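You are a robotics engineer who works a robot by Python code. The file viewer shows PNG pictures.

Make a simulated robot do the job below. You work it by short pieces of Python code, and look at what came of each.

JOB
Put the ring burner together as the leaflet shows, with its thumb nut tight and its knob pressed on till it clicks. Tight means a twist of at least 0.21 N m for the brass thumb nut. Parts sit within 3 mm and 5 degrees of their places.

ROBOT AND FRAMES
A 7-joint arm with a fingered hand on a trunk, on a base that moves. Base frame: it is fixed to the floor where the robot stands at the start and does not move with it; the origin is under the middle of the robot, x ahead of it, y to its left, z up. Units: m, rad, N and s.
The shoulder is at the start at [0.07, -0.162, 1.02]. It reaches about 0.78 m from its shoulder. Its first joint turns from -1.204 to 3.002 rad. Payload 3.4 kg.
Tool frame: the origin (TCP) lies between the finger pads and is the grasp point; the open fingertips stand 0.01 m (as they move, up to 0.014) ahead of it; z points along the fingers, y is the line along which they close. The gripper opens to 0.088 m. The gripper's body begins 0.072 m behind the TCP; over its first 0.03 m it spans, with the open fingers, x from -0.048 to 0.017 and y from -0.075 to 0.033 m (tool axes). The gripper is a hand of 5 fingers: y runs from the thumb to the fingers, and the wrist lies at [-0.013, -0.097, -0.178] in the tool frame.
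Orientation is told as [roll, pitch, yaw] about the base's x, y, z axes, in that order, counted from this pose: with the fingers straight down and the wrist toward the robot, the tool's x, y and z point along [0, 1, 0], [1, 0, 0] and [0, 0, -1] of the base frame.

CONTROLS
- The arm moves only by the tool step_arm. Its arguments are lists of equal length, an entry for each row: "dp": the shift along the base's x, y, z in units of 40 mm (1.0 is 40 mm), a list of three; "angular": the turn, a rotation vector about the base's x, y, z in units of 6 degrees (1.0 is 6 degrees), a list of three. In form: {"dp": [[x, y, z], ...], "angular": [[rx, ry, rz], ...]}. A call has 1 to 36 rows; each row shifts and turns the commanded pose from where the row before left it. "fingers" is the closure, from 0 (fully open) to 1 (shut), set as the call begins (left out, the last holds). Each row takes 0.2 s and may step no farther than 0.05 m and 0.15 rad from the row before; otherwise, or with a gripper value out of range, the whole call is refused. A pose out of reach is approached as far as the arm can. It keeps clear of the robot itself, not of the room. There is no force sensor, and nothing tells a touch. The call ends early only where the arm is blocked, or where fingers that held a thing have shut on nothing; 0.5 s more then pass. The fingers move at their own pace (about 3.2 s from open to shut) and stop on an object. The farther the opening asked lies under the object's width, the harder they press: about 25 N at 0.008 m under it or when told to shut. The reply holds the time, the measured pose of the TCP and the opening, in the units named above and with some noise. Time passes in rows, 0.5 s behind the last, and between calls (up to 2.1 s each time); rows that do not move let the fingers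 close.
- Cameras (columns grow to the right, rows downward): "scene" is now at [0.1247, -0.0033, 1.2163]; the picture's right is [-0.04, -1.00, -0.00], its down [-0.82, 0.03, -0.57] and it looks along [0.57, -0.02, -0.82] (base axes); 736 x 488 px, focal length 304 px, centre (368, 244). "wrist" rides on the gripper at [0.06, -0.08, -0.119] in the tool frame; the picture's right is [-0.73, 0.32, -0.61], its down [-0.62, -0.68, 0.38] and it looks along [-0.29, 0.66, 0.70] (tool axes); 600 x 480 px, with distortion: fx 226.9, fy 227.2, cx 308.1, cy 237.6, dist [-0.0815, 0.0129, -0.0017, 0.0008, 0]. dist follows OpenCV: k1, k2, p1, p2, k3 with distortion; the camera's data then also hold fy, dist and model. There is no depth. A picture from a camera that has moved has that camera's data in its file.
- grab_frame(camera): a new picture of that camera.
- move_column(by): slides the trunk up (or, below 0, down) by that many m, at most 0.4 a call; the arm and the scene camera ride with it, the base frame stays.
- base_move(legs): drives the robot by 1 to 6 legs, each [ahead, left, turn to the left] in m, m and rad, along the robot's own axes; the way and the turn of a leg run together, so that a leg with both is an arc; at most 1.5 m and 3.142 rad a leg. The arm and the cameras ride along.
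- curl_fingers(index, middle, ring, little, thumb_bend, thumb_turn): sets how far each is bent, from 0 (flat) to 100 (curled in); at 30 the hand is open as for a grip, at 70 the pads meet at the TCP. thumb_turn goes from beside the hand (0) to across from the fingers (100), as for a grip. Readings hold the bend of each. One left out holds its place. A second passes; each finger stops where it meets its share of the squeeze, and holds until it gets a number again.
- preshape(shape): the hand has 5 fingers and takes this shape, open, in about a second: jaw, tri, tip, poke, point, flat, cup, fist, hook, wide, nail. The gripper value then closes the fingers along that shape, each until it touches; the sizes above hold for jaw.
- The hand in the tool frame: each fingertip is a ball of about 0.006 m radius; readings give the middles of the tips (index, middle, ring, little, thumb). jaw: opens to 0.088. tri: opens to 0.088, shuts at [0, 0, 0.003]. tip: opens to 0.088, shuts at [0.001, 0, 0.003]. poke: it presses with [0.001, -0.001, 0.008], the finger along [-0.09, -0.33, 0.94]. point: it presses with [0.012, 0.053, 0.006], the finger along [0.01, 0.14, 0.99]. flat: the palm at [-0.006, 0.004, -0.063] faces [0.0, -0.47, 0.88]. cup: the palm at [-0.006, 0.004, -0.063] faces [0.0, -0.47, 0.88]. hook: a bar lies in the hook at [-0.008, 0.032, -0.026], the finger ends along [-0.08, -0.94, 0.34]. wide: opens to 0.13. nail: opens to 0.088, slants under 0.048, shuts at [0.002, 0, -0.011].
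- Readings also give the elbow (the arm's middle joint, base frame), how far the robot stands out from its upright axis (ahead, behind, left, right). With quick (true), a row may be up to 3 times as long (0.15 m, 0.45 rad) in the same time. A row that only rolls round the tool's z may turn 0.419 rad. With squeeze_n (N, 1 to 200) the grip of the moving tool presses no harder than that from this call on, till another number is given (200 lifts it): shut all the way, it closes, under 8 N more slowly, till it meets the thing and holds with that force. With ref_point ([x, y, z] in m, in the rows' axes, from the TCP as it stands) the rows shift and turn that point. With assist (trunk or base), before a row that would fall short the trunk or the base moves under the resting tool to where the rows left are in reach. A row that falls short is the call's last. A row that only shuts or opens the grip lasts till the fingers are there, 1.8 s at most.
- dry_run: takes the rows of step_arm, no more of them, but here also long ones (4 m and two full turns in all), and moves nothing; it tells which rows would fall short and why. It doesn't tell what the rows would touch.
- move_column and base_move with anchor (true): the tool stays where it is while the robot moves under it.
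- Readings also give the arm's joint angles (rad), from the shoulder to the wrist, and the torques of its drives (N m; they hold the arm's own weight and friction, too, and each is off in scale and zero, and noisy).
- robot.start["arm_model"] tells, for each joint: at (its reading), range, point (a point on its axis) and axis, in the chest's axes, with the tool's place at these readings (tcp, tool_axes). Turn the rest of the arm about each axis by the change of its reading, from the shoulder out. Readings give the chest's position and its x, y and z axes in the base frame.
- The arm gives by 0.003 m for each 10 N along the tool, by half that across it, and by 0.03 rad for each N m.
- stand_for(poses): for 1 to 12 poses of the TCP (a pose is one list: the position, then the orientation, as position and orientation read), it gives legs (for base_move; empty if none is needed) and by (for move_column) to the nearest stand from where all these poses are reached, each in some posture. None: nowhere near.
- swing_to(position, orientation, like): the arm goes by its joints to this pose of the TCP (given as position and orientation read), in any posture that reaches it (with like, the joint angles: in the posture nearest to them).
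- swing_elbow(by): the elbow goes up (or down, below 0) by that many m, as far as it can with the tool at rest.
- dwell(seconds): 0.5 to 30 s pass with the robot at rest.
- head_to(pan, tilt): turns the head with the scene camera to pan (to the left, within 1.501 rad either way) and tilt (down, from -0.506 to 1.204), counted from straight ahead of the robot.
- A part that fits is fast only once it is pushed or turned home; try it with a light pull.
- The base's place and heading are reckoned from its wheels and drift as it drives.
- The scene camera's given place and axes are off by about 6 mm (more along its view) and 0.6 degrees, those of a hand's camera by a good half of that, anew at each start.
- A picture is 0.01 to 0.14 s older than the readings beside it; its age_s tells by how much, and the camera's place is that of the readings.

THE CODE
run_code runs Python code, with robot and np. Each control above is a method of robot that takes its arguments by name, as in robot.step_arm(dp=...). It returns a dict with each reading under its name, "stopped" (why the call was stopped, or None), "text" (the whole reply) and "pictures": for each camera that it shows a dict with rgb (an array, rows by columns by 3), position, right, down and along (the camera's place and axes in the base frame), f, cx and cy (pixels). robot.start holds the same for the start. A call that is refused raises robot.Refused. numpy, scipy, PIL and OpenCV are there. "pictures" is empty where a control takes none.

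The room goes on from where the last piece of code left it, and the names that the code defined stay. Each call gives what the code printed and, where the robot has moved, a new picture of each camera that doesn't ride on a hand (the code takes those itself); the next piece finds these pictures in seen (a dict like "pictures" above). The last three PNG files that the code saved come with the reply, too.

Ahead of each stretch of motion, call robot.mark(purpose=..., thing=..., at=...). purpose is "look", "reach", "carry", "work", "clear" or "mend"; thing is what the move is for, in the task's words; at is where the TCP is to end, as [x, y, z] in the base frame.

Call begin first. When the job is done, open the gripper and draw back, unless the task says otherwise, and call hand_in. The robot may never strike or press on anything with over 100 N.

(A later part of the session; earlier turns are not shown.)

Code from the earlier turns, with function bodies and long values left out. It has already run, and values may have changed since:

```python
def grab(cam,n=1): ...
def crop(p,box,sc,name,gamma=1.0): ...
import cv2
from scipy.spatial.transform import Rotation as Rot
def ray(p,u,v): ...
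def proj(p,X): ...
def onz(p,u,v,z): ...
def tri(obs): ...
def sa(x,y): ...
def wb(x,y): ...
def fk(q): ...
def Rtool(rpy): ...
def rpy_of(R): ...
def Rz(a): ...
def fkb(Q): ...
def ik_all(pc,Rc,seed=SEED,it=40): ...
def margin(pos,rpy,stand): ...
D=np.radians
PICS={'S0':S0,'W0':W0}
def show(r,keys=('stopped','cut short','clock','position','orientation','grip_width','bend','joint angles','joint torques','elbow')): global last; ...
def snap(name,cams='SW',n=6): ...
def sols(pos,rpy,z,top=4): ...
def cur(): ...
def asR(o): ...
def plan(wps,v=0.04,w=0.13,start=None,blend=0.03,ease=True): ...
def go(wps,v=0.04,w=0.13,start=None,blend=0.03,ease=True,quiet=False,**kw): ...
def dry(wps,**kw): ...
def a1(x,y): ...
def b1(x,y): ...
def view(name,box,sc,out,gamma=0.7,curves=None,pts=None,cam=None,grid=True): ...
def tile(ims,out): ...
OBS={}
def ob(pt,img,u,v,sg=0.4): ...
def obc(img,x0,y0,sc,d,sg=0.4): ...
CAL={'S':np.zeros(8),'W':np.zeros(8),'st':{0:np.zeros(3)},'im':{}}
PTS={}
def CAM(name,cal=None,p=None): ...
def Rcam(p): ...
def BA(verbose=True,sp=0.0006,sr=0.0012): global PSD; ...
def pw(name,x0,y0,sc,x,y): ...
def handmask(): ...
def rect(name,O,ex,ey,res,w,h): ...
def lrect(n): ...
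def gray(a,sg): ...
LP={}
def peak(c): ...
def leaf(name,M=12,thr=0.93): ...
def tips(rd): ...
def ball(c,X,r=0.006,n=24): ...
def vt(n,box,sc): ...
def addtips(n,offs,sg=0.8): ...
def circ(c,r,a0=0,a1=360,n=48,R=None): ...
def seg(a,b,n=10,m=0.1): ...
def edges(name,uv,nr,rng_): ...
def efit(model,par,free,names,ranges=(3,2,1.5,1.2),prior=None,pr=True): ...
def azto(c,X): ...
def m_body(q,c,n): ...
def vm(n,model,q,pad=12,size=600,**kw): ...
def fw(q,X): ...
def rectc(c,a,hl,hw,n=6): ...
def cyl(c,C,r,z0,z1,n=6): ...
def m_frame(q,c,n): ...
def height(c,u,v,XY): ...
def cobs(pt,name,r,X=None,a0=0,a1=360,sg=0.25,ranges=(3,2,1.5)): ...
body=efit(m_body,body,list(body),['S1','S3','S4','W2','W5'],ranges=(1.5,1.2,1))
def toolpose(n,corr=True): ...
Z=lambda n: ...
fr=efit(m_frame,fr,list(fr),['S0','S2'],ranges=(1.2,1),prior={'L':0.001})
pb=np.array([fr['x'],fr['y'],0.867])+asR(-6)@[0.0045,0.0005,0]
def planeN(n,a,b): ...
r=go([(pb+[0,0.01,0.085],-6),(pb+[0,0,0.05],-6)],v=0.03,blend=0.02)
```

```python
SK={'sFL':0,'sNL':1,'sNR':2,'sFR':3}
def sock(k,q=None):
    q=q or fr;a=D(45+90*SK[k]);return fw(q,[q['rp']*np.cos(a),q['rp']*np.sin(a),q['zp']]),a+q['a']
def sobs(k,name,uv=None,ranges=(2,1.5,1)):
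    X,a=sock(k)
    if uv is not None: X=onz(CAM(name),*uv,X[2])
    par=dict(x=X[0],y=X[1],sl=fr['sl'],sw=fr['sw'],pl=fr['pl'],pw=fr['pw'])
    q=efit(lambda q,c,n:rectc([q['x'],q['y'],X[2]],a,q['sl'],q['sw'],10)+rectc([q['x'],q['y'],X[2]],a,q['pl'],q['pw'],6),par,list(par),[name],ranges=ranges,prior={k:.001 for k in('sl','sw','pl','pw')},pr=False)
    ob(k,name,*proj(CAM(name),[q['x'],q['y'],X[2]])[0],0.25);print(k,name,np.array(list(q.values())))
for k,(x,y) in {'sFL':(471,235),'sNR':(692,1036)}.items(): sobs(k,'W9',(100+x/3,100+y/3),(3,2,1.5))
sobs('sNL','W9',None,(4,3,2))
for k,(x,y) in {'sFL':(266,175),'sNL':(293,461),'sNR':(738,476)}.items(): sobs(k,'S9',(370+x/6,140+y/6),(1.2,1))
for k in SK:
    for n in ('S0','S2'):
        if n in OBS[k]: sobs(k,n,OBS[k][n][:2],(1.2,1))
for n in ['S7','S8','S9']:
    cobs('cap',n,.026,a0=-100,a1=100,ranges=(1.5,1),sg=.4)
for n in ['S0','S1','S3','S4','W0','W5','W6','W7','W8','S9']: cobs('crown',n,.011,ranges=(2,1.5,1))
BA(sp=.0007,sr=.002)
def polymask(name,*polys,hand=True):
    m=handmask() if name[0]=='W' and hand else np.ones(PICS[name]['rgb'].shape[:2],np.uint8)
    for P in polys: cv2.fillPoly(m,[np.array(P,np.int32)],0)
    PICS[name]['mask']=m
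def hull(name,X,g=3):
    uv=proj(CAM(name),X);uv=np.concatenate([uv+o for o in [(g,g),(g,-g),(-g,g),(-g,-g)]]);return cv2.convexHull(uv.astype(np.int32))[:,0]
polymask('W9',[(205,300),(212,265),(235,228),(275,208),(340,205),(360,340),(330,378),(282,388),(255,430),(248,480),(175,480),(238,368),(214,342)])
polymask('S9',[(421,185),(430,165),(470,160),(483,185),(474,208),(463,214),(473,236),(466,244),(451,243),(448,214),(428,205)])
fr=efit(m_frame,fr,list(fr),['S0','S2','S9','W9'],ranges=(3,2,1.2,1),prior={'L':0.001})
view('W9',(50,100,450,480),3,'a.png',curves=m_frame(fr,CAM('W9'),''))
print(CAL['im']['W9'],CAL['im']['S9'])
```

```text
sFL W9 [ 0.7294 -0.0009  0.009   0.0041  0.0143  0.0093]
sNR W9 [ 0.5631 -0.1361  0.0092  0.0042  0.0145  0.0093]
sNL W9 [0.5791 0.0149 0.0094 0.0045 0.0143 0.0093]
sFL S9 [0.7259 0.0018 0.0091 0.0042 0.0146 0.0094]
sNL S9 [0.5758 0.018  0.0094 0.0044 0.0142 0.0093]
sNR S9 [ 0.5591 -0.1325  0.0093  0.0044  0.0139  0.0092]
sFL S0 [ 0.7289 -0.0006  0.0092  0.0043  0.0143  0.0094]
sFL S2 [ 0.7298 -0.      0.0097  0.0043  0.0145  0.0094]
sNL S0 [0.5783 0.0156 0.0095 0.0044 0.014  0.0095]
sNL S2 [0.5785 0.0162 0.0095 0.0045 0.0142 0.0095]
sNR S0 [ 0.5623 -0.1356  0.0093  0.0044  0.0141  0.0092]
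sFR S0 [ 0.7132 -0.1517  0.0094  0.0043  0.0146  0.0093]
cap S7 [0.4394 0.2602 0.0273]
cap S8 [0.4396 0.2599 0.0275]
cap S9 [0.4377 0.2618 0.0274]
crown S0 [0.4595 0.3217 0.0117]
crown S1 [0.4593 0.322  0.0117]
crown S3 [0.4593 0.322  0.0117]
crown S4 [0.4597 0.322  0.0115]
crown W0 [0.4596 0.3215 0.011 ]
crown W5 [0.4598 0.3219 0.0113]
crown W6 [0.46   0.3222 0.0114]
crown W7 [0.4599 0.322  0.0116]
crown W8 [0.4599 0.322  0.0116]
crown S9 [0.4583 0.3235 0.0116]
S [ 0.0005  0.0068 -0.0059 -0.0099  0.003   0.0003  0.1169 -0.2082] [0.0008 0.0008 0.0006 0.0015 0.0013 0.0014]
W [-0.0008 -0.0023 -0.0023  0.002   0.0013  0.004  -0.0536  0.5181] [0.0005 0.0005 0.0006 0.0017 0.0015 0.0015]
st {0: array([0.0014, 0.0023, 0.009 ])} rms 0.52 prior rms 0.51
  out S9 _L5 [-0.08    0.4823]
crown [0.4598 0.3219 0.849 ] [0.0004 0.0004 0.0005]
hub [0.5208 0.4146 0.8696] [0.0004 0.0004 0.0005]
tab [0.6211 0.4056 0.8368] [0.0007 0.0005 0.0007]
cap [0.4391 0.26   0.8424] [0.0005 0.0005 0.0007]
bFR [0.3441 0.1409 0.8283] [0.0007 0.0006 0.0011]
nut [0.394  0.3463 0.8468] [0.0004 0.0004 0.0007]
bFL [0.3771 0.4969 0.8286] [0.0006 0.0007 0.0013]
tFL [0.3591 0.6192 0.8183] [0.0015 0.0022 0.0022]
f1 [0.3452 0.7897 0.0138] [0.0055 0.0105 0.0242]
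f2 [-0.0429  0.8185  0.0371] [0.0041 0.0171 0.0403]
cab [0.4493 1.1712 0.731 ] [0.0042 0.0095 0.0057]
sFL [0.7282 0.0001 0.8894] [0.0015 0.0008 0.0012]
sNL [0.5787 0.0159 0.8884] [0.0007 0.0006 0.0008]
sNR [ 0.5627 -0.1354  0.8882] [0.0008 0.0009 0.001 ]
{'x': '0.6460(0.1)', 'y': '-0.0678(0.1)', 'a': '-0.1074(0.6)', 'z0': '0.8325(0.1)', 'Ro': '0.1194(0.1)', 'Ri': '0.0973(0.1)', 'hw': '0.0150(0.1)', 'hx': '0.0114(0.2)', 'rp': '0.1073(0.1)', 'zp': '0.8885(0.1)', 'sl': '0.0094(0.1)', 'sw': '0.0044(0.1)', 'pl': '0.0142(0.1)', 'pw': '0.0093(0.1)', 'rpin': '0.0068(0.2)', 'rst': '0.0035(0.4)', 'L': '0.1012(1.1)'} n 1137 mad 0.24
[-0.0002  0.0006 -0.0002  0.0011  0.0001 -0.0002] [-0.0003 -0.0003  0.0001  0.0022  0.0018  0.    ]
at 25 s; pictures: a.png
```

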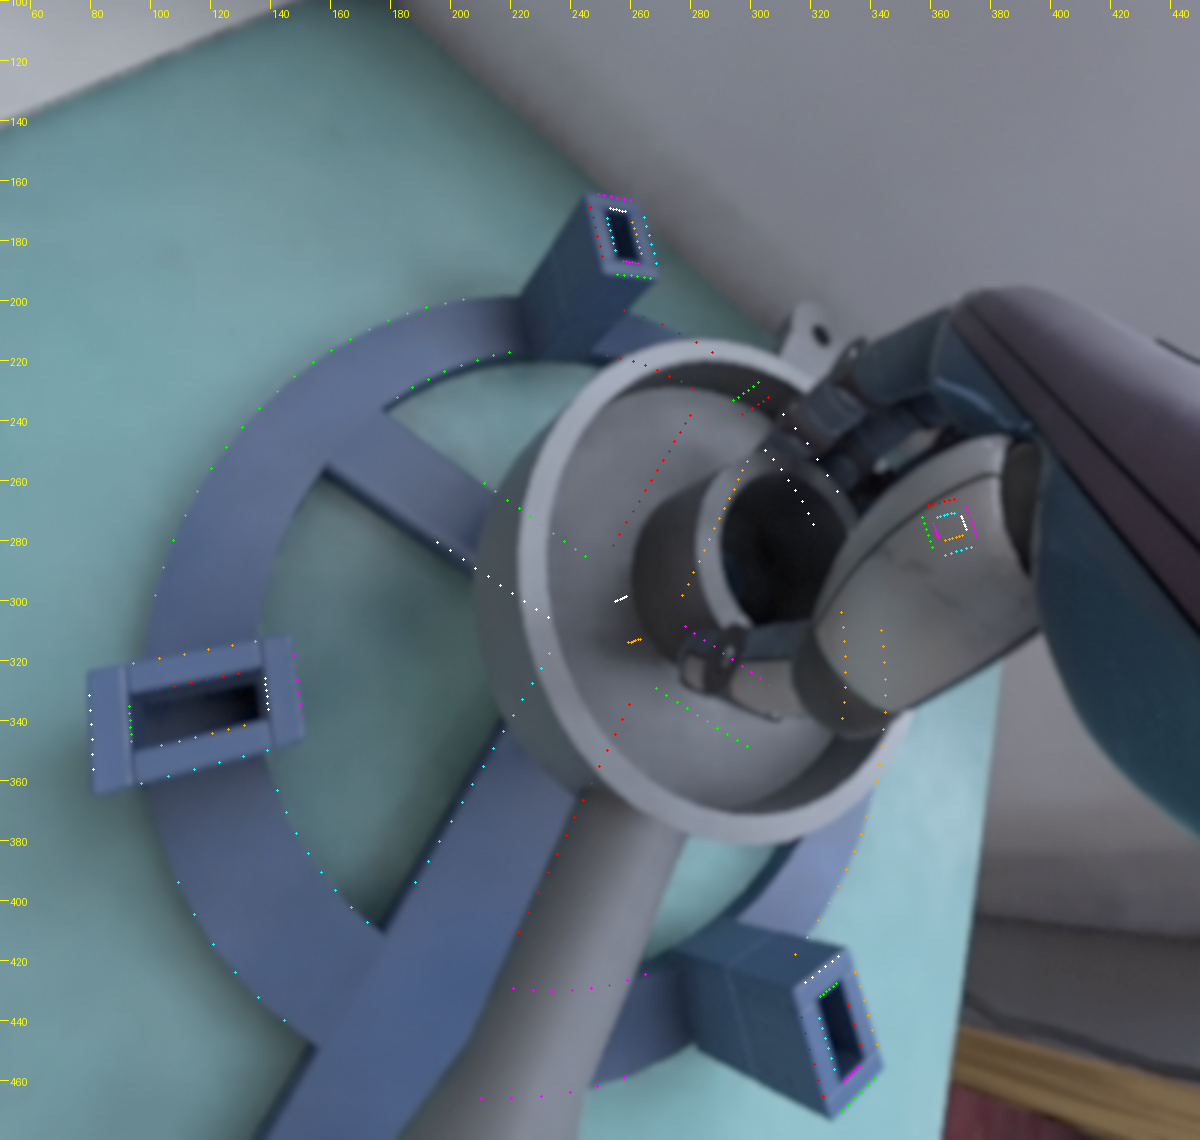

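```python
L9={k:OBS[k].pop('S9') for k in LP if 'S9' in OBS.get(k,{})}
for n in ['S1','S3','S4','S7','S8','S9']: cobs('nut',n,.0045,ranges=(1.5,1,1),sg=.3)
for n in ['S1','S3','S4']: cobs('cap',n,.0274,a0=-100,a1=100,ranges=(1.5,1),sg=.4)
BA(False,sp=.0007,sr=.002)
print(CAL['im']['W9'],CAL['im']['S9'])
for k,v in L9.items(): print(k,PTS[k],(np.array(v[:2])-proj(CAM('S9'),PTS[k])[0]).round(2),onz(CAM('S9'),*v[:2],PTS[k][2])-PTS[k])
fr=efit(m_frame,fr,list(fr),['S0','S2','S9','W9'],ranges=(2,1.2,1),prior={'L':0.001})
BZ=0.8287
def pose6(q): return np.array([q['x'],q['y'],q['z']]),Rot.from_euler('xyz',[q['rx'],q['ry'],0]).as_matrix()@Rz(q['a'])
def place(q,cs): t,R=pose6(q);return [c@R.T+t for c in cs]
def m_body6(q,c,n):
    z=lambda h:[0,0,h-BZ];b=body
    if n[0]=='W': cs=[circ(z(b['zh']),b['ro'],20,150,20),circ(z(b['zh']),b['ri'],-60,150,30),circ(z(b['zr']),b['Ro'],15,235,70),circ(z(b['zr']),b['Ri'],10,235,70),circ(z(b['zb']),b['Ro'],80,160,20),circ(z(b['zf']),b['ro'],70,170,15),circ([.1007,0,.8368-BZ],q['rh'],n=30)]
    else: cs=[circ(z(b['zh']),b['ro'],40,140,12),circ(z(b['zh']),b['ri'],40,140,12),circ(z(b['zr']),b['Ro'],30,310,60),circ(z(b['zr']),b['Ri'],30,310,60),circ(z(b['zf']),b['ro'],110,230,15),circ([-.1345,0,.8465-BZ],q['rm'],R=Rot.from_euler('y',np.pi/2).as_matrix(),n=30)]
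    return place(q,cs)
fmask={n:PICS[n]['mask'] for n in('W9','S9')}
for n in('W9','S9'): polymask(n,hand=False)
b6=dict(x=.6465,y=-.068,z=.881,rx=0,ry=0,a=D(-6),rh=.004,rm=.013)
bW=efit(m_body6,b6,['x','y','z','rx','ry','a','rh'],['W9'],ranges=(4,3,2,1.2))
b6=efit(m_body6,bW,list(b6),['W9','S9'],ranges=(1.5,1.2,1))
tile([vm(n,m_body6,b6,size=900) for n in ['W9','S9']],'a.png')
```

```text
nut S1 [0.3938 0.3463 0.004 ]
nut S3 [0.3939 0.3461 0.0036]
nut S4 [0.3939 0.3462 0.004 ]
nut S7 [0.394  0.3462 0.0041]
nut S8 [0.3942 0.346  0.004 ]
nut S9 [0.3928 0.3473 0.004 ]
cap S1 [0.4401 0.2599 0.0271]
cap S3 [0.4394 0.2596 0.0272]
cap S4 [0.4392 0.2597 0.0274]
S [ 0.0004  0.0073 -0.0058 -0.0095  0.0029  0.0011  0.0447 -0.0731] [0.0008 0.0008 0.0006 0.0015 0.0014 0.0014]
W [-0.0006 -0.0022 -0.0021  0.0031  0.0009  0.0053 -0.0283  0.3611] [0.0005 0.0005 0.0006 0.0017 0.0016 0.0015]
st {0: array([0.0014, 0.0021, 0.0094])} rms 0.34 prior rms 0.46
[ 0.0002  0.0004 -0.      0.0007 -0.0003 -0.0006] [-0.0001 -0.      0.      0.      0.0004 -0.0004]
_L0 [0.674  0.265  0.8694] [ 0.71 -1.  ] [ 0.0032 -0.0014  0.    ]
_L1 [0.6919 0.4661 0.8677] [ 0.73 -0.34] [ 0.001  -0.0014  0.    ]
_L2 [0.7182 0.3115 0.938 ] [ 0.59 -0.77] [ 0.0026 -0.001   0.    ]
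_L3 [0.7277 0.4116 0.938 ] [ 0.58 -0.49] [ 0.0017 -0.0009  0.    ]
_L4 [0.7374 0.5127 0.9381] [ 0.48 -0.16] [ 0.0005 -0.0009  0.    ]
_L5 [0.7076 0.2052 0.9382] [ 0.5  -1.16] [ 0.004 -0.001  0.   ]
_L6 [0.7564 0.4654 0.9788] [ 0.51 -0.2 ] [ 0.0007 -0.0009  0.    ]
_L7 [0.747  0.3639 0.9787] [ 0.55 -0.51] [ 0.0018 -0.0008  0.    ]
_L8 [0.7376 0.2638 0.9785] [ 0.51 -0.82] [ 0.0029 -0.0009  0.    ]
_L9 [0.699  0.3226 0.9028] [ 0.7  -0.69] [ 0.0022 -0.0013  0.    ]
_L10 [0.7798 0.5084 1.0118] [ 0.3  -0.09] [ 0.0003 -0.0005  0.    ]
_L11 [0.7704 0.4082 1.0119] [ 0.4  -0.43] [ 0.0016 -0.0005  0.    ]
_L12 [0.7579 0.3113 1.006 ] [ 0.43 -0.7 ] [ 0.0026 -0.0006  0.    ]
_L13 [0.7495 0.2083 1.0078] [ 0.27 -0.89] [ 0.0034 -0.0005  0.    ]
_L14 [0.8043 0.4612 1.062 ] [ 0.26 -0.19] [ 0.0008 -0.0003  0.    ]
_L15 [0.7957 0.3674 1.062 ] [ 0.34 -0.4 ] [ 0.0017 -0.0004  0.    ]
_L16 [0.7791 0.2616 1.0501] [ 0.25 -0.69] [ 0.0028 -0.0003  0.    ]
_L17 [0.7706 0.1697 1.0501] [ 0.09 -0.88] [ 0.0036 -0.0002  0.    ]
{'x': '0.6469(0.1)', 'y': '-0.0683(0.1)', 'a': '-0.1066(0.5)', 'z0': '0.8319(0.1)', 'Ro': '0.1197(0.1)', 'Ri': '0.0975(0.1)', 'hw': '0.0152(0.1)', 'hx': '0.0112(0.2)', 'rp': '0.1077(0.1)', 'zp': '0.8879(0.1)', 'sl': '0.0094(0.1)', 'sw': '0.0044(0.1)', 'pl': '0.0144(0.1)', 'pw': '0.0093(0.1)', 'rpin': '0.0068(0.2)', 'rst': '0.0035(0.5)', 'L': '0.1013(1.2)'} n 1135 mad 0.13
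{'x': '0.6473(0.1)', 'y': '-0.0662(0.1)', 'z': '0.8808(0.1)', 'rx': '0.0183(2.9)', 'ry': '-0.0346(1.5)', 'a': '-0.0815(1.9)', 'rh': '-0.0039(0.1)'} n 248 mad 0.08
{'x': '0.6473(0.1)', 'y': '-0.0662(0.1)', 'z': '0.8808(0.1)', 'rx': '0.0190(2.4)', 'ry': '-0.0349(1.3)', 'a': '-0.0807(1.6)', 'rh': '-0.0039(0.1)', 'rm': '0.0127(0.3)'} n 425 mad 0.12
at 25 s; pictures: a.png
```

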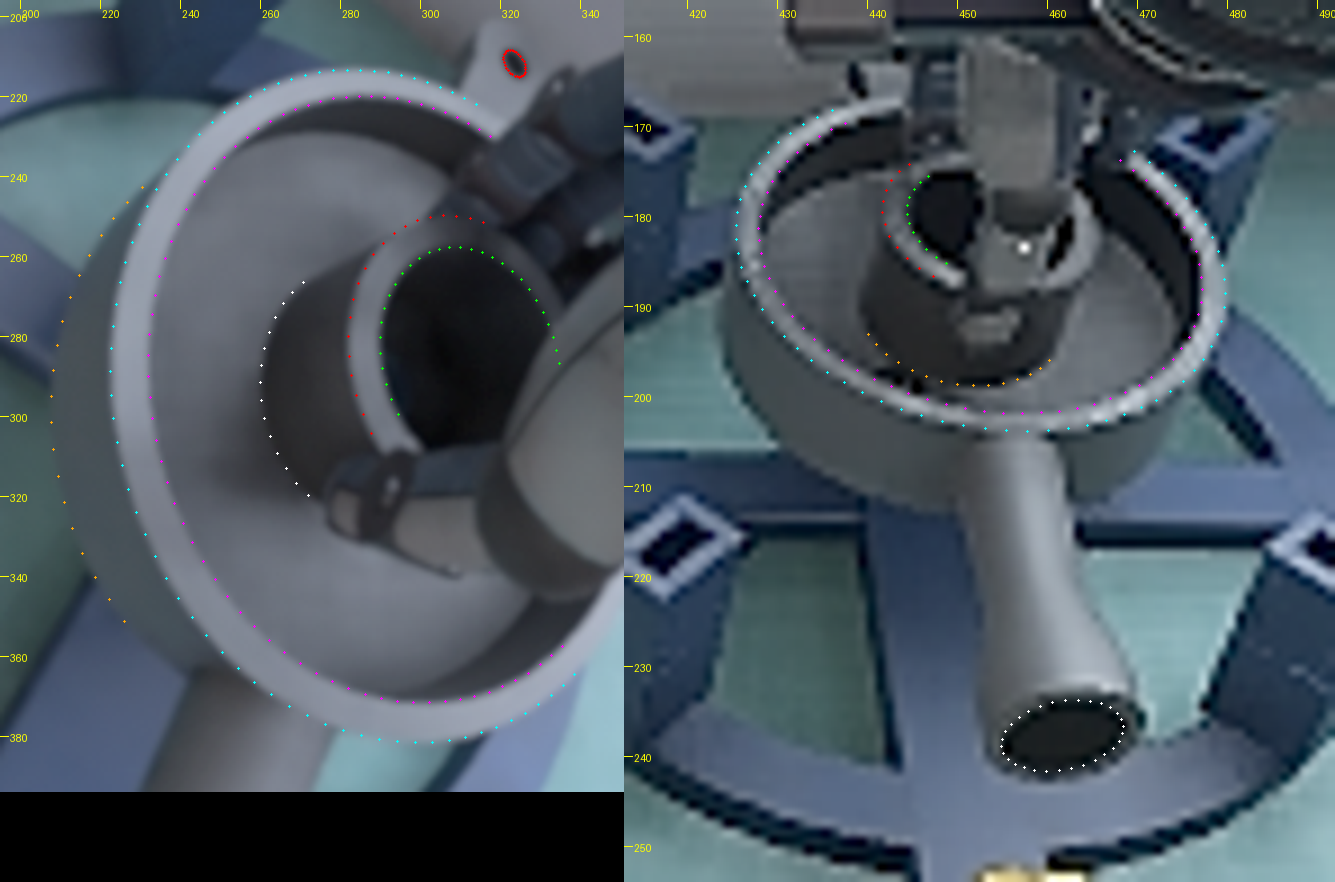

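```python
def bring(n,obj,tgt):
    t,R=toolpose(n);dR=tgt[1]@obj[1].T
    return tgt[0]+dR@(t-obj[0]),dR@R
T=bring('W9',pose6(b6),(np.array([fr['x'],fr['y'],0.859]),Rz(fr['a'])));print(T[0],rpy_of(T[1]))
r=go([T],v=0.008,start=toolpose('W9'),quiet=True)
snap('10')
def bodyhull(n,q):
    polymask(n,hull(n,np.concatenate(place(q,[circ([0,0,0],.058),circ([0,0,.031],.058),circ([0,0,.041],.025)]))),
      hull(n,np.concatenate(place(q,[circ([x,0,.0178],rr,R=Rot.from_euler('y',np.pi/2).as_matrix()) for x,rr in((-.05,.014),(-.135,.018))]))),
      hull(n,np.concatenate(place(q,[circ([x,0,z],.013) for x in(.05,.1) for z in(0,.008)]))))
def locframe(n,ranges=(3,2,1.2)):
    # pose of the frame as this picture sees it; stored as the picture's own correction
    CAL['im'].pop(n,None)
    def mdl(q,c,nn):
        f=dict(fr,x=0,y=0,a=0);return place(q,[cv-[0,0,fr['z0']] for cv in m_frame(f,c,nn)[:-4]])
    q0=dict(x=fr['x'],y=fr['y'],z=fr['z0'],rx=0,ry=0,a=fr['a'])
    q=efit(mdl,q0,list(q0),[n],ranges=ranges,prior=dict(x=.0015,y=.0015,z=.0015,rx=.003,ry=.003,a=.004))
    (t0,Ra),(t1,Rb)=pose6(q0),pose6(q);dR=Ra@Rb.T;o=CAM(n)['position']
    CAL['im'][n]=np.r_[t0+dR@(o-t1)-o,Rot.from_matrix(dR).as_rotvec()];print(n,'corr',CAL['im'][n])
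b6.update(x=fr['x'],y=fr['y'],z=.859,rx=0,ry=0,a=fr['a'],rh=.004)
for n in('W10','S10'): bodyhull(n,b6);locframe(n);polymask(n,hand=False)
b6=efit(m_body6,b6,list(b6),['W10','S10'],ranges=(2,1.5,1.2,1))
def m_pins(q,c,n): return [fw(fr,circ([.1007,0,z],.0035,n=16)) for z in(.832,.854)]
tile([vm(n,lambda q,c,n:m_body6(q,c,n)+m_pins(q,c,n),b6,size=900) for n in ['W10','S10']],'a.png')
view('W10',(295,190,350,245),14,'b.png')
```

```text
[ 0.6474 -0.0641  0.8943] [-0.0239  0.0321 -0.1274]
  position [0.6473, -0.0635, 0.8942]
  orientation [-0.027, 0.034, -0.13]
  grip_width 0.0349
  joint torques [5.33, -5.01, 6.95, 0.87, -0.65, 0.56, -0.1]
  joints allow a turn about the tool's z of [0.524, -1.92]
{'x': '0.6475(0.1)', 'y': '-0.0689(0.1)', 'z': '0.8321(0.1)', 'rx': '-0.0014(1.0)', 'ry': '0.0031(1.0)', 'a': '-0.1057(0.6)'} n 221 mad 0.18
W10 corr [-0.0011  0.0004 -0.0003  0.0014 -0.0031 -0.0009]
{'x': '0.6470(0.6)', 'y': '-0.0680(0.3)', 'z': '0.8322(0.6)', 'rx': '-0.0015(1.8)', 'ry': '0.0013(2.0)', 'a': '-0.1075(1.8)'} n 276 mad 0.09
S10 corr [-0.001  -0.0015 -0.0007  0.0015 -0.0013  0.0009]
{'x': '0.6461(0.1)', 'y': '-0.0674(0.1)', 'z': '0.8594(0.1)', 'rx': '-0.0008(2.5)', 'ry': '-0.0018(1.3)', 'a': '-0.1095(1.6)', 'rh': '0.0038(0.1)', 'rm': '0.0169(0.3)'} n 436 mad 0.12
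at 26 s; pictures: scene, a.png, b.png
```

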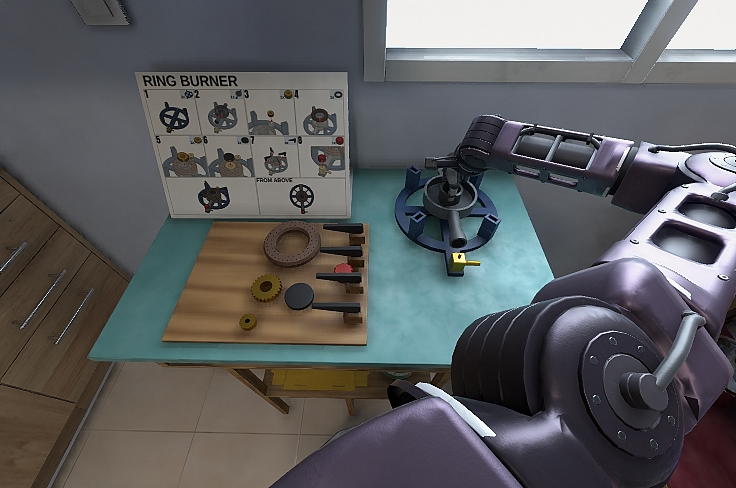

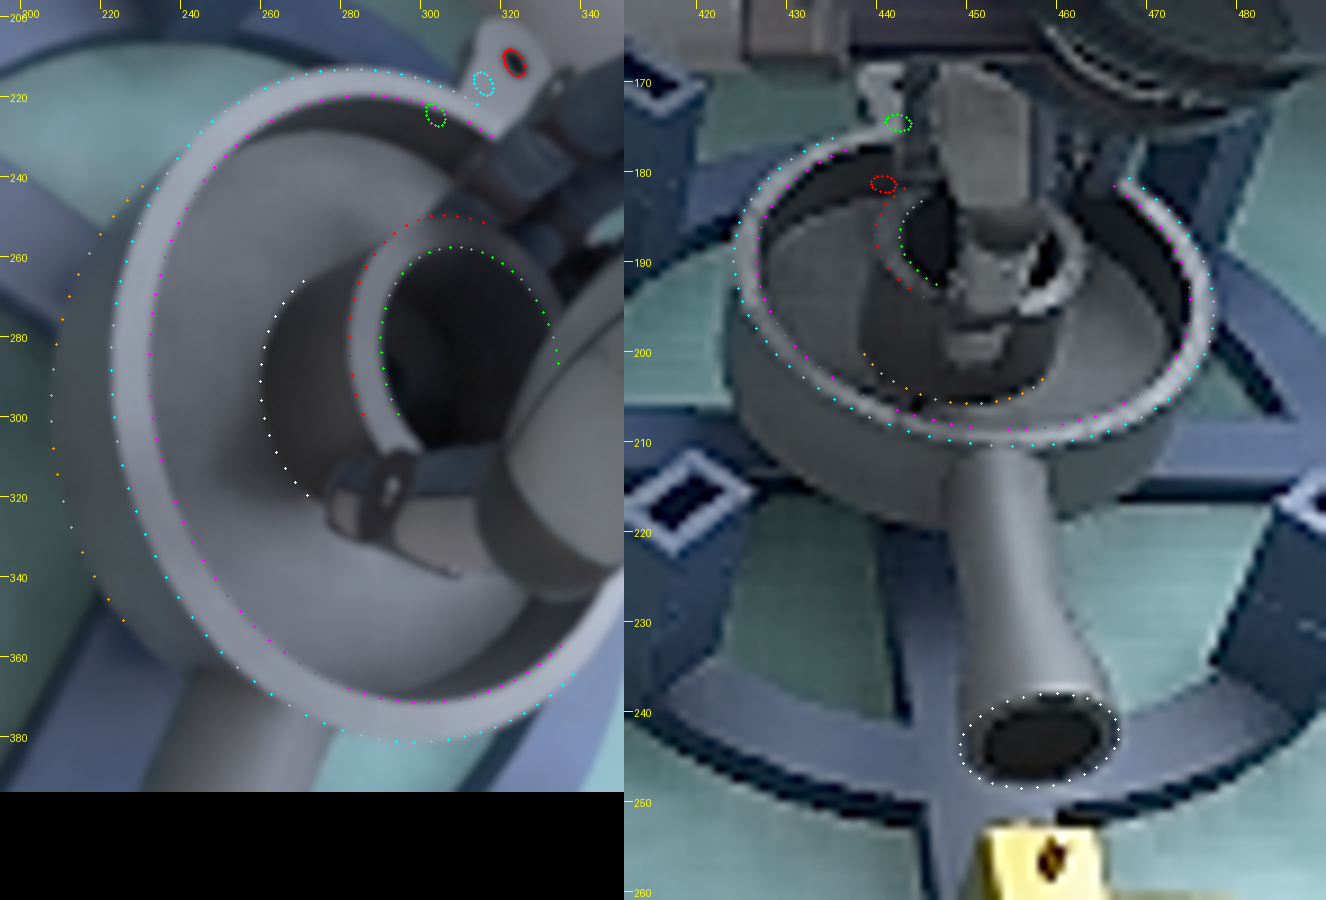

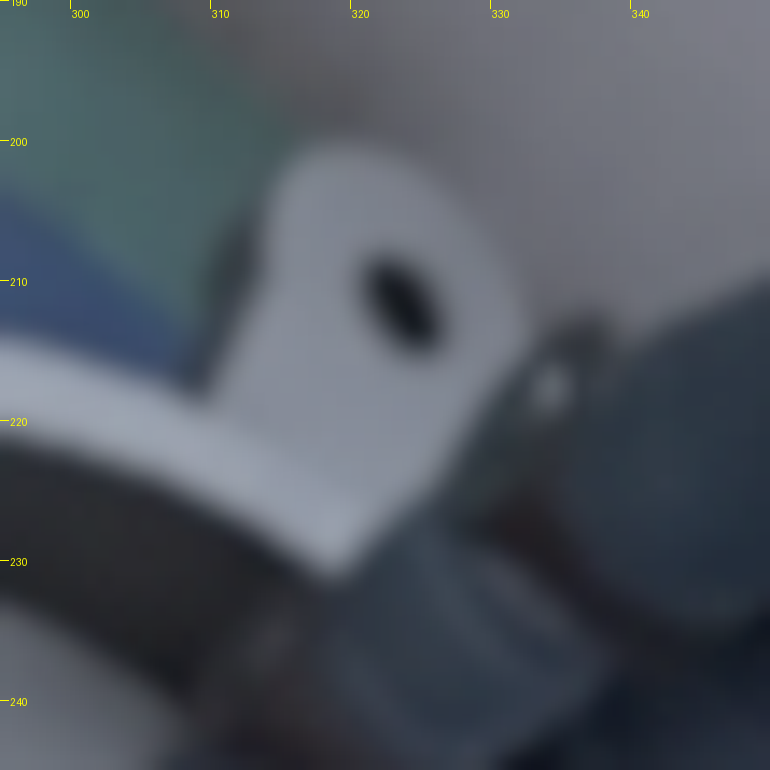

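```python
T1=bring('W10',pose6(b6),(np.array([fr['x'],fr['y'],0.857]),Rz(fr['a'])))
r=go([T1,(T1[0]-[0,0,0.014],None)],v=0.003,blend=0,start=toolpose('W10'),quiet=True)
def bodynow(k,z):
    global b6
    snap(k);b6.update(x=fr['x'],y=fr['y'],z=z,rx=0,ry=0,a=fr['a'],rh=.004)
    for n in('W'+k,'S'+k): bodyhull(n,b6);locframe(n);polymask(n,hand=False)
    b6=efit(m_body6,b6,list(b6),['W'+k,'S'+k],ranges=(3,2,1.5,1.2,1))
    tile([vm(n,lambda q,c,n:m_body6(q,c,n)+m_pins(q,c,n),b6,size=700) for n in ['W'+k,'S'+k]]+[view('W'+k,(295,190,350,245),12,None)],'a.png')
bodynow('11',.843)
```

```text
position [0.6477, -0.0642, 0.8786]
  orientation [-0.03, 0.041, -0.131]
  grip_width 0.0349
  joint torques [5.53, -4.93, 6.88, 1.15, -0.67, 0.47, -0.04]
  joints allow a turn about the tool's z of [0.698, -1.92]
{'x': '0.6480(0.1)', 'y': '-0.0685(0.1)', 'z': '0.8313(0.1)', 'rx': '-0.0013(0.9)', 'ry': '-0.0001(0.9)', 'a': '-0.1065(0.6)'} n 222 mad 0.19
W11 corr [-0.0012  0.      0.0006  0.0013  0.0001 -0.0001]
{'x': '0.6470(0.6)', 'y': '-0.0681(0.3)', 'z': '0.8322(0.6)', 'rx': '-0.0006(1.8)', 'ry': '0.0016(2.1)', 'a': '-0.1075(1.8)'} n 249 mad 0.09
S11 corr [-0.0012 -0.001  -0.001   0.0006 -0.0016  0.0009]
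{'x': '0.6472(0.1)', 'y': '-0.0684(0.1)', 'z': '0.8429(0.1)', 'rx': '-0.0004(2.4)', 'ry': '0.0033(1.8)', 'a': '-0.1086(1.9)', 'rh': '0.0044(0.2)', 'rm': '0.0168(0.3)'} n 429 mad 0.12
at 28 s; pictures: scene, a.png
```

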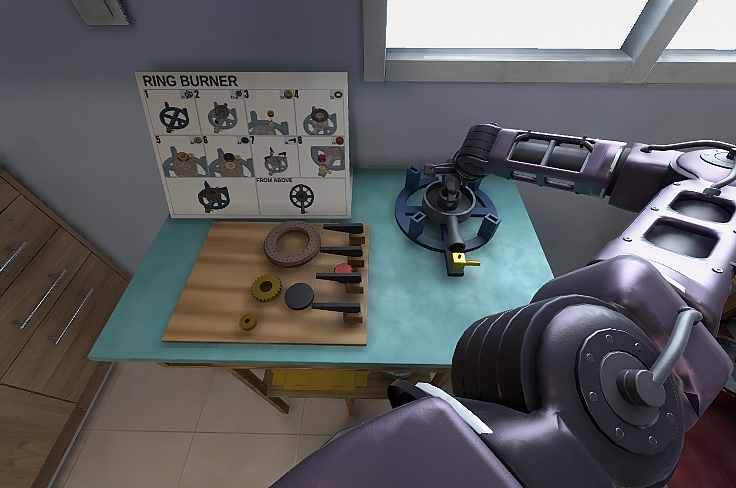

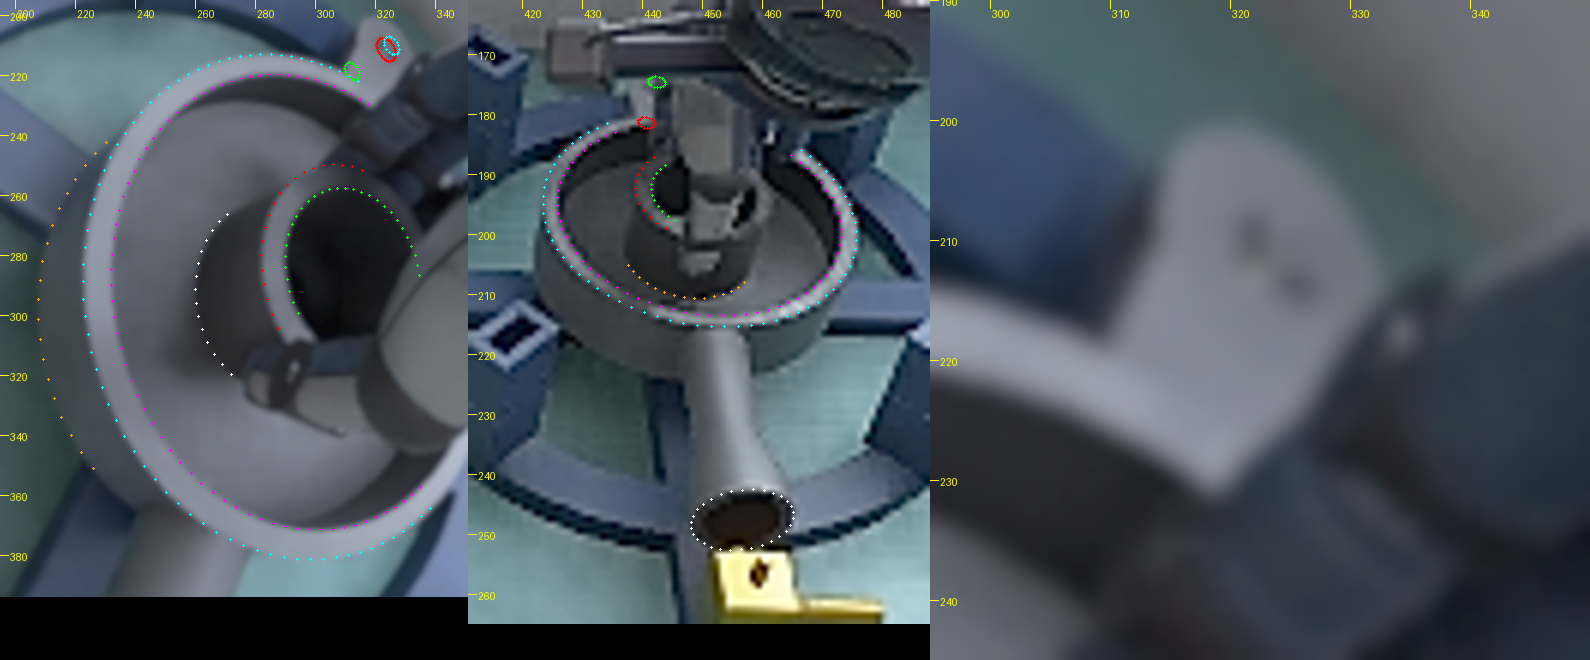

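```python
def rel(d,rot=None,**kw):
    t,R=cur();return go([(t+d,R if rot is None else Rot.from_rotvec(rot).as_matrix()@R)],**kw)
r=rel([0,0,-0.0128],v=0.004,quiet=True)
bodynow('12',.832)
```

```text
position [0.6486, -0.064, 0.8661]
  orientation [-0.027, 0.036, -0.127]
  grip_width 0.0349
  joint torques [4.58, -3.38, 6.03, 0.34, -0.48, 0.18, -0.11]
  joints allow a turn about the tool's z of [0.873, -1.92]
{'x': '0.6470(0.1)', 'y': '-0.0680(0.0)', 'z': '0.8313(0.1)', 'rx': '-0.0013(0.8)', 'ry': '0.0015(0.8)', 'a': '-0.1075(0.6)'} n 216 mad 0.18
W12 corr [-0.0004 -0.0006  0.0006  0.0013 -0.0015  0.0009]
{'x': '0.6465(0.7)', 'y': '-0.0679(0.3)', 'z': '0.8327(0.6)', 'rx': '-0.0008(1.8)', 'ry': '0.0013(2.1)', 'a': '-0.1082(2.1)'} n 250 mad 0.12
S12 corr [-0.0007 -0.0016 -0.0013  0.0008 -0.0013  0.0016]
{'x': '0.6472(0.1)', 'y': '-0.0683(0.1)', 'z': '0.8311(0.1)', 'rx': '0.0002(2.4)', 'ry': '-0.0030(1.8)', 'a': '-0.1038(3.1)', 'rh': '0.0048(0.4)', 'rm': '0.0167(0.4)'} n 421 mad 0.12
at 30 s; pictures: scene, a.png
```

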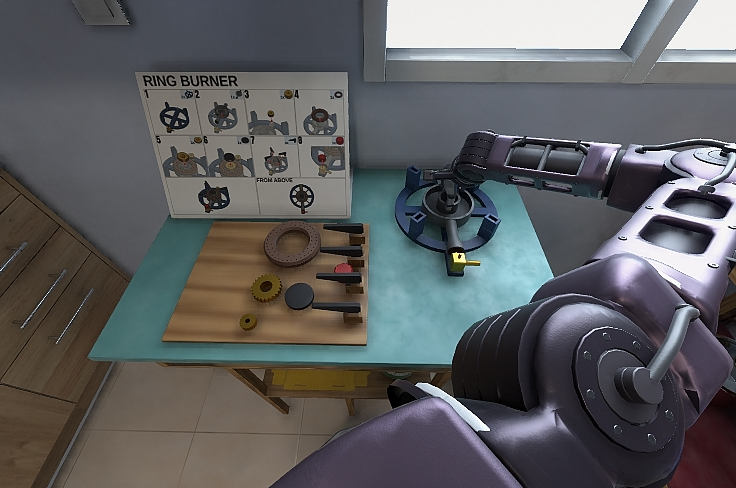

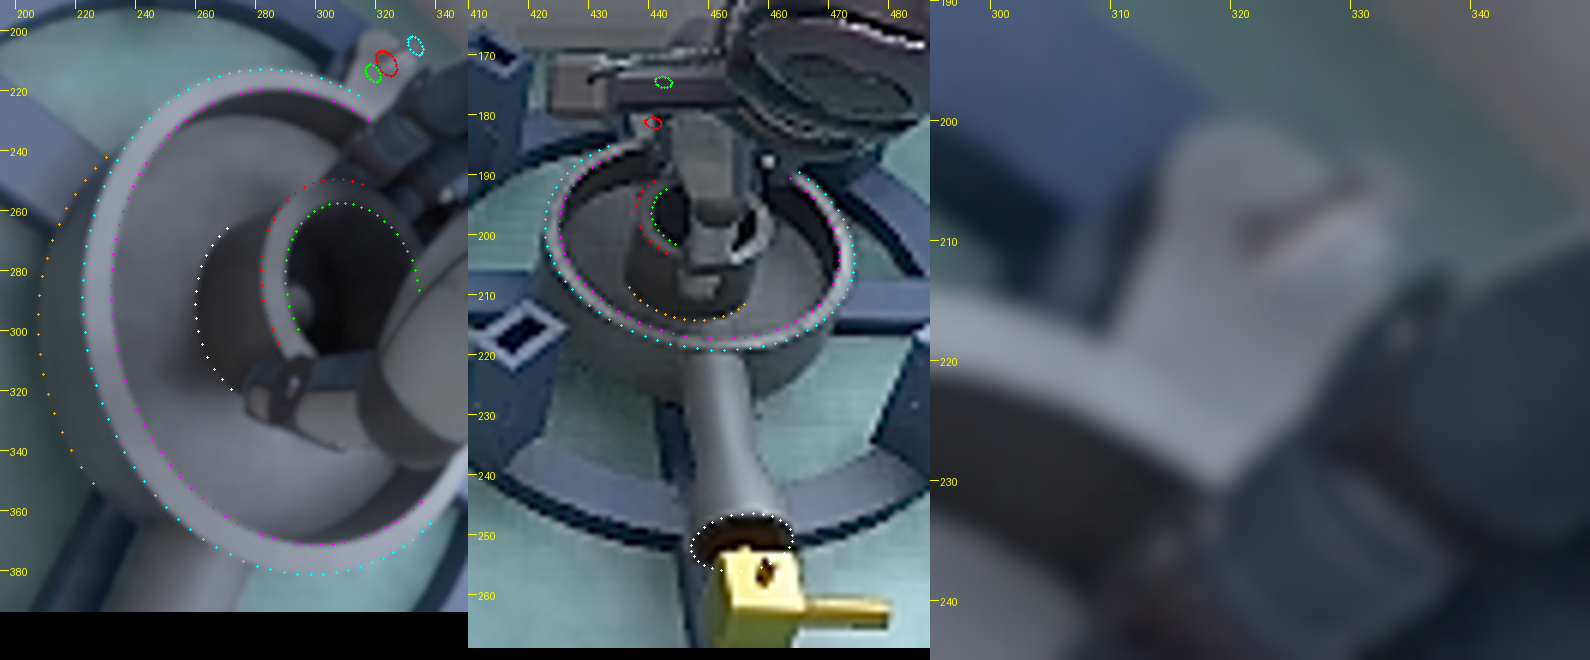

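```python
def m_disc(q,c,n):
    C=np.array([q['x'],q['y'],0]);z=lambda h:C+[0,0,h];a=azto(c,C)
    o=[circ(z(q['zt']),q['r']),circ(z(q['zb']),q['r'],a-70,a+70,20)]
    if 'rh' in q:o.append(circ(z(q['zt']),q['rh'],n=24))
    return o
nut=dict(x=.394,y=.3463,zt=.8468,zb=.829,r=.0145,rh=.004);nut=efit(m_disc,nut,list(nut),['S1','S3','S4','S9','W2','W3'],ranges=(1.5,1.2,1))
crown=dict(x=.4598,y=.3219,zt=.849,zb=.837,r=.030,rh=.0116);crown=efit(m_disc,crown,list(crown),['S0','S1','S4','S9','W5','W6','W7'],ranges=(2,1.5,1))
cap=dict(x=.4391,y=.26,zt=.8424,zb=.835,r=.027);cap=efit(m_disc,cap,list(cap),['S1','S3','S4','S9','W2','W0'],ranges=(1.5,1.2,1))
X=onz(CAM('S9'),292,241,.846);print(X)
def m_ring(q,c,n):
    C=np.array([q['x'],q['y'],0]);z=lambda h:C+[0,0,h];a=azto(c,C)
    return [circ(z(q['zt']),q['r2']),circ(z(q['zt']),q['r1']),circ(z(q['zb']),q['R'],a-80,a+80,30),circ(z(q['zi']),q['ri'],a+110,a+250,20)]
ring=dict(x=X[0],y=X[1],zt=.846,r2=.053,r1=.037,zb=.833,R=.058,zi=.833,ri=.034)
tile([vm(n,m_disc,nut,size=400) for n in ['S1','W2']]+[vm(n,m_disc,cap,size=400) for n in ['S1','W0']],'a.png')
tile([vm(n,m_disc,crown,size=500) for n in ['S0','W5','W6']],'b.png')
tile([vm(n,m_ring,ring,size=600) for n in ['S0','S1','S9']],'c.png')
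```

```text
{'x': '0.3939(0.1)', 'y': '0.3462(0.1)', 'zt': '0.8468(0.2)', 'zb': '0.8255(0.5)', 'r': '0.0140(0.1)', 'rh': '0.0037(0.1)'} n 494 mad 0.14
{'x': '0.4598(0.1)', 'y': '0.3220(0.1)', 'zt': '0.8488(0.1)', 'zb': '0.8374(0.3)', 'r': '0.0281(0.1)', 'rh': '0.0115(0.1)'} n 549 mad 0.24
{'x': '0.4391(0.2)', 'y': '0.2598(0.1)', 'zt': '0.8441(0.2)', 'zb': '0.8366(0.3)', 'r': '0.0267(0.1)'} n 391 mad 0.13
[0.5684 0.2823 0.846 ]
at 30 s; pictures: a.png, b.png, c.png
```

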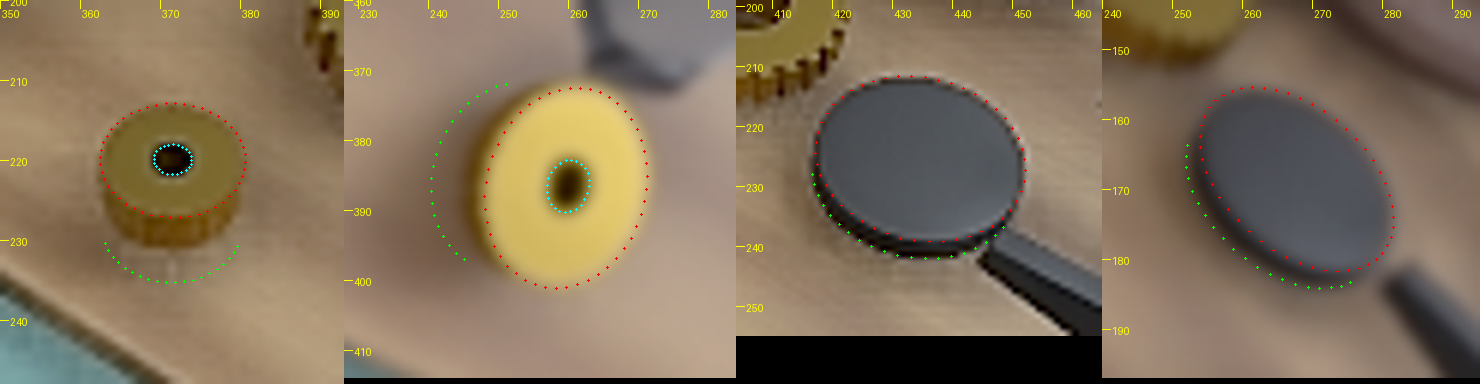

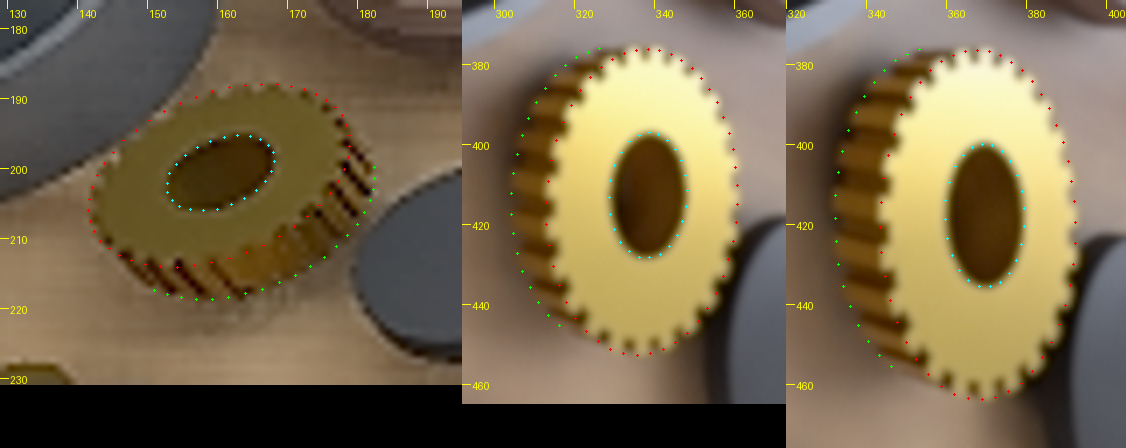

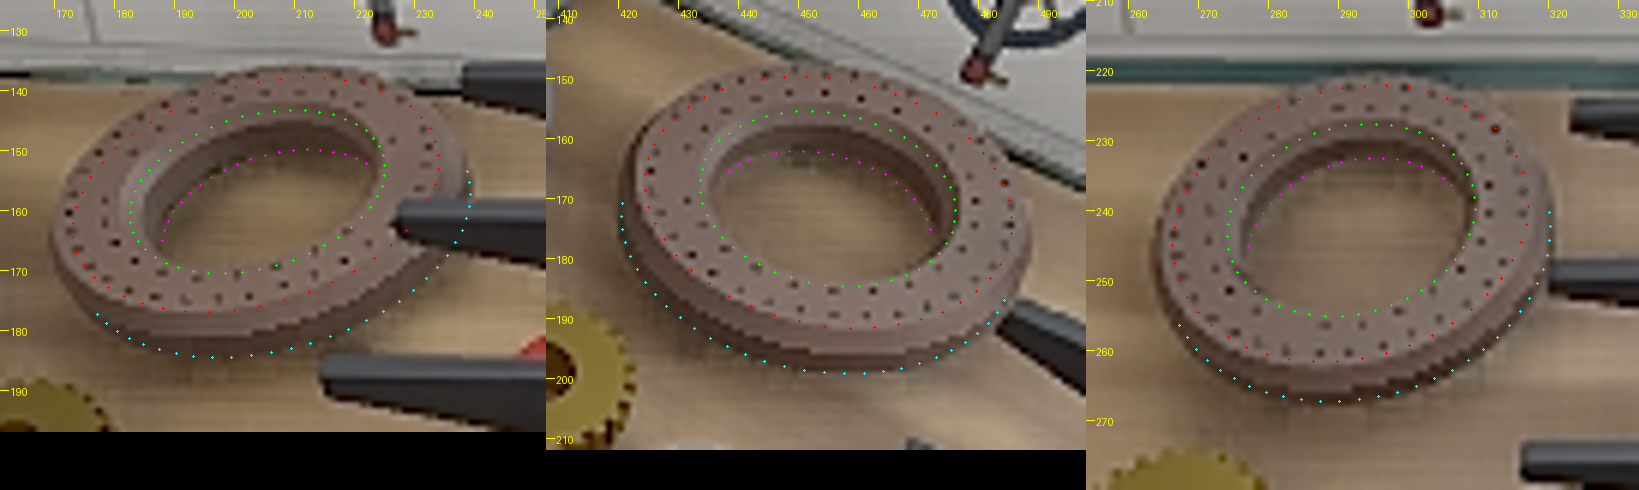

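```python
nut['zb']=.8365
ny=70
gn=np.array([nut['x'],nut['y'],0.8447])+asR(ny)@[0.0015,0.0003,0]
t,R=cur()
wps=[(t+[0,0,0.07],-6),([0.42,0.31,0.93],ny-6),(gn+[0,0,0.03],ny)]
rr=dry(wps,v=0.035)
if 'every row' in rr['text']:
    robot.mark(purpose='clear',thing='burner body',at=(t+[0,0,0.07]).round(4).tolist())
    r=robot.step_arm(**Z(1),fingers=0.29);show(r,('grip_width','fingertips'))
    r=go([(t+[0,0,0.045],-6)],v=0.02,quiet=True)
    snap('13')
    robot.mark(purpose='reach',thing='thumb nut',at=gn.round(4).tolist())
    r=go([(t+[-0.005,0.01,0.08],-4)]+wps[1:],v=0.035,fingers=0.48);print(last['fingertips'])
    snap('14')
    view('W14',(200,200,400,400),5,'a.png',curves=m_disc(nut,CAM('W14'),'')+[ball(CAM('W14'),X) for X in tips(last)])
    view('W13',(150,170,380,400),5,'b.png')
```

```text
19 every row is in reach
fingertips at the last pose, as now bent (base frame): [[0.397, 0.373, 0.87], [0.41, 0.37, 0.87], [0.421, 0.358, 0.873], [0.434, 0.355, 0.883], [0.384, 0.322, 0.87]]
  grip_width 0.0627
  fingertips [[0.0052, 0.0374, 0.0037], [-0.0085, 0.0372, 0.0028], [-0.0227, 0.0369, -0.0003], [-0.0362, 0.0362, -0.0116], [0.0003, -0.038, 0.0022]]
  joints allow a turn about the tool's z of [0.873, -1.92]
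  position [0.6486, -0.0649, 0.9116]
  orientation [0.0, -0.002, -0.104]
  grip_width 0.0627
  joint torques [3.43, -4.1, 4.81, 0.73, -0.22, 0.24, -0.11]
  joints allow a turn about the tool's z of [0.524, -1.92]
  clock 37.4
  position [0.3943, 0.3475, 0.8746]
  orientation [0.0, -0.002, 1.226]
  grip_width 0.0449
  bend [49.0, 49.0, 49.0, 49.0, 50.0, 100.0]
  joint angles [1.599, 0.67, -2.005, 2.281, 0.639, -0.99, 1.337]
  joint torques [9.62, 0.15, 3.89, 1.33, -0.34, 0.1, -0.06]
  elbow [0.504, 0.0445, 1.1454]
  joints allow a turn about the tool's z of [2.269, -0.698]
[[0.0049, 0.0291, 0.0032], [-0.0093, 0.0294, 0.0031], [-0.0228, 0.0291, 0.0011], [-0.0358, 0.0313, -0.0106], [0.0002, -0.0287, 0.0018]]
at 37 s; pictures: scene, a.png, b.png
```

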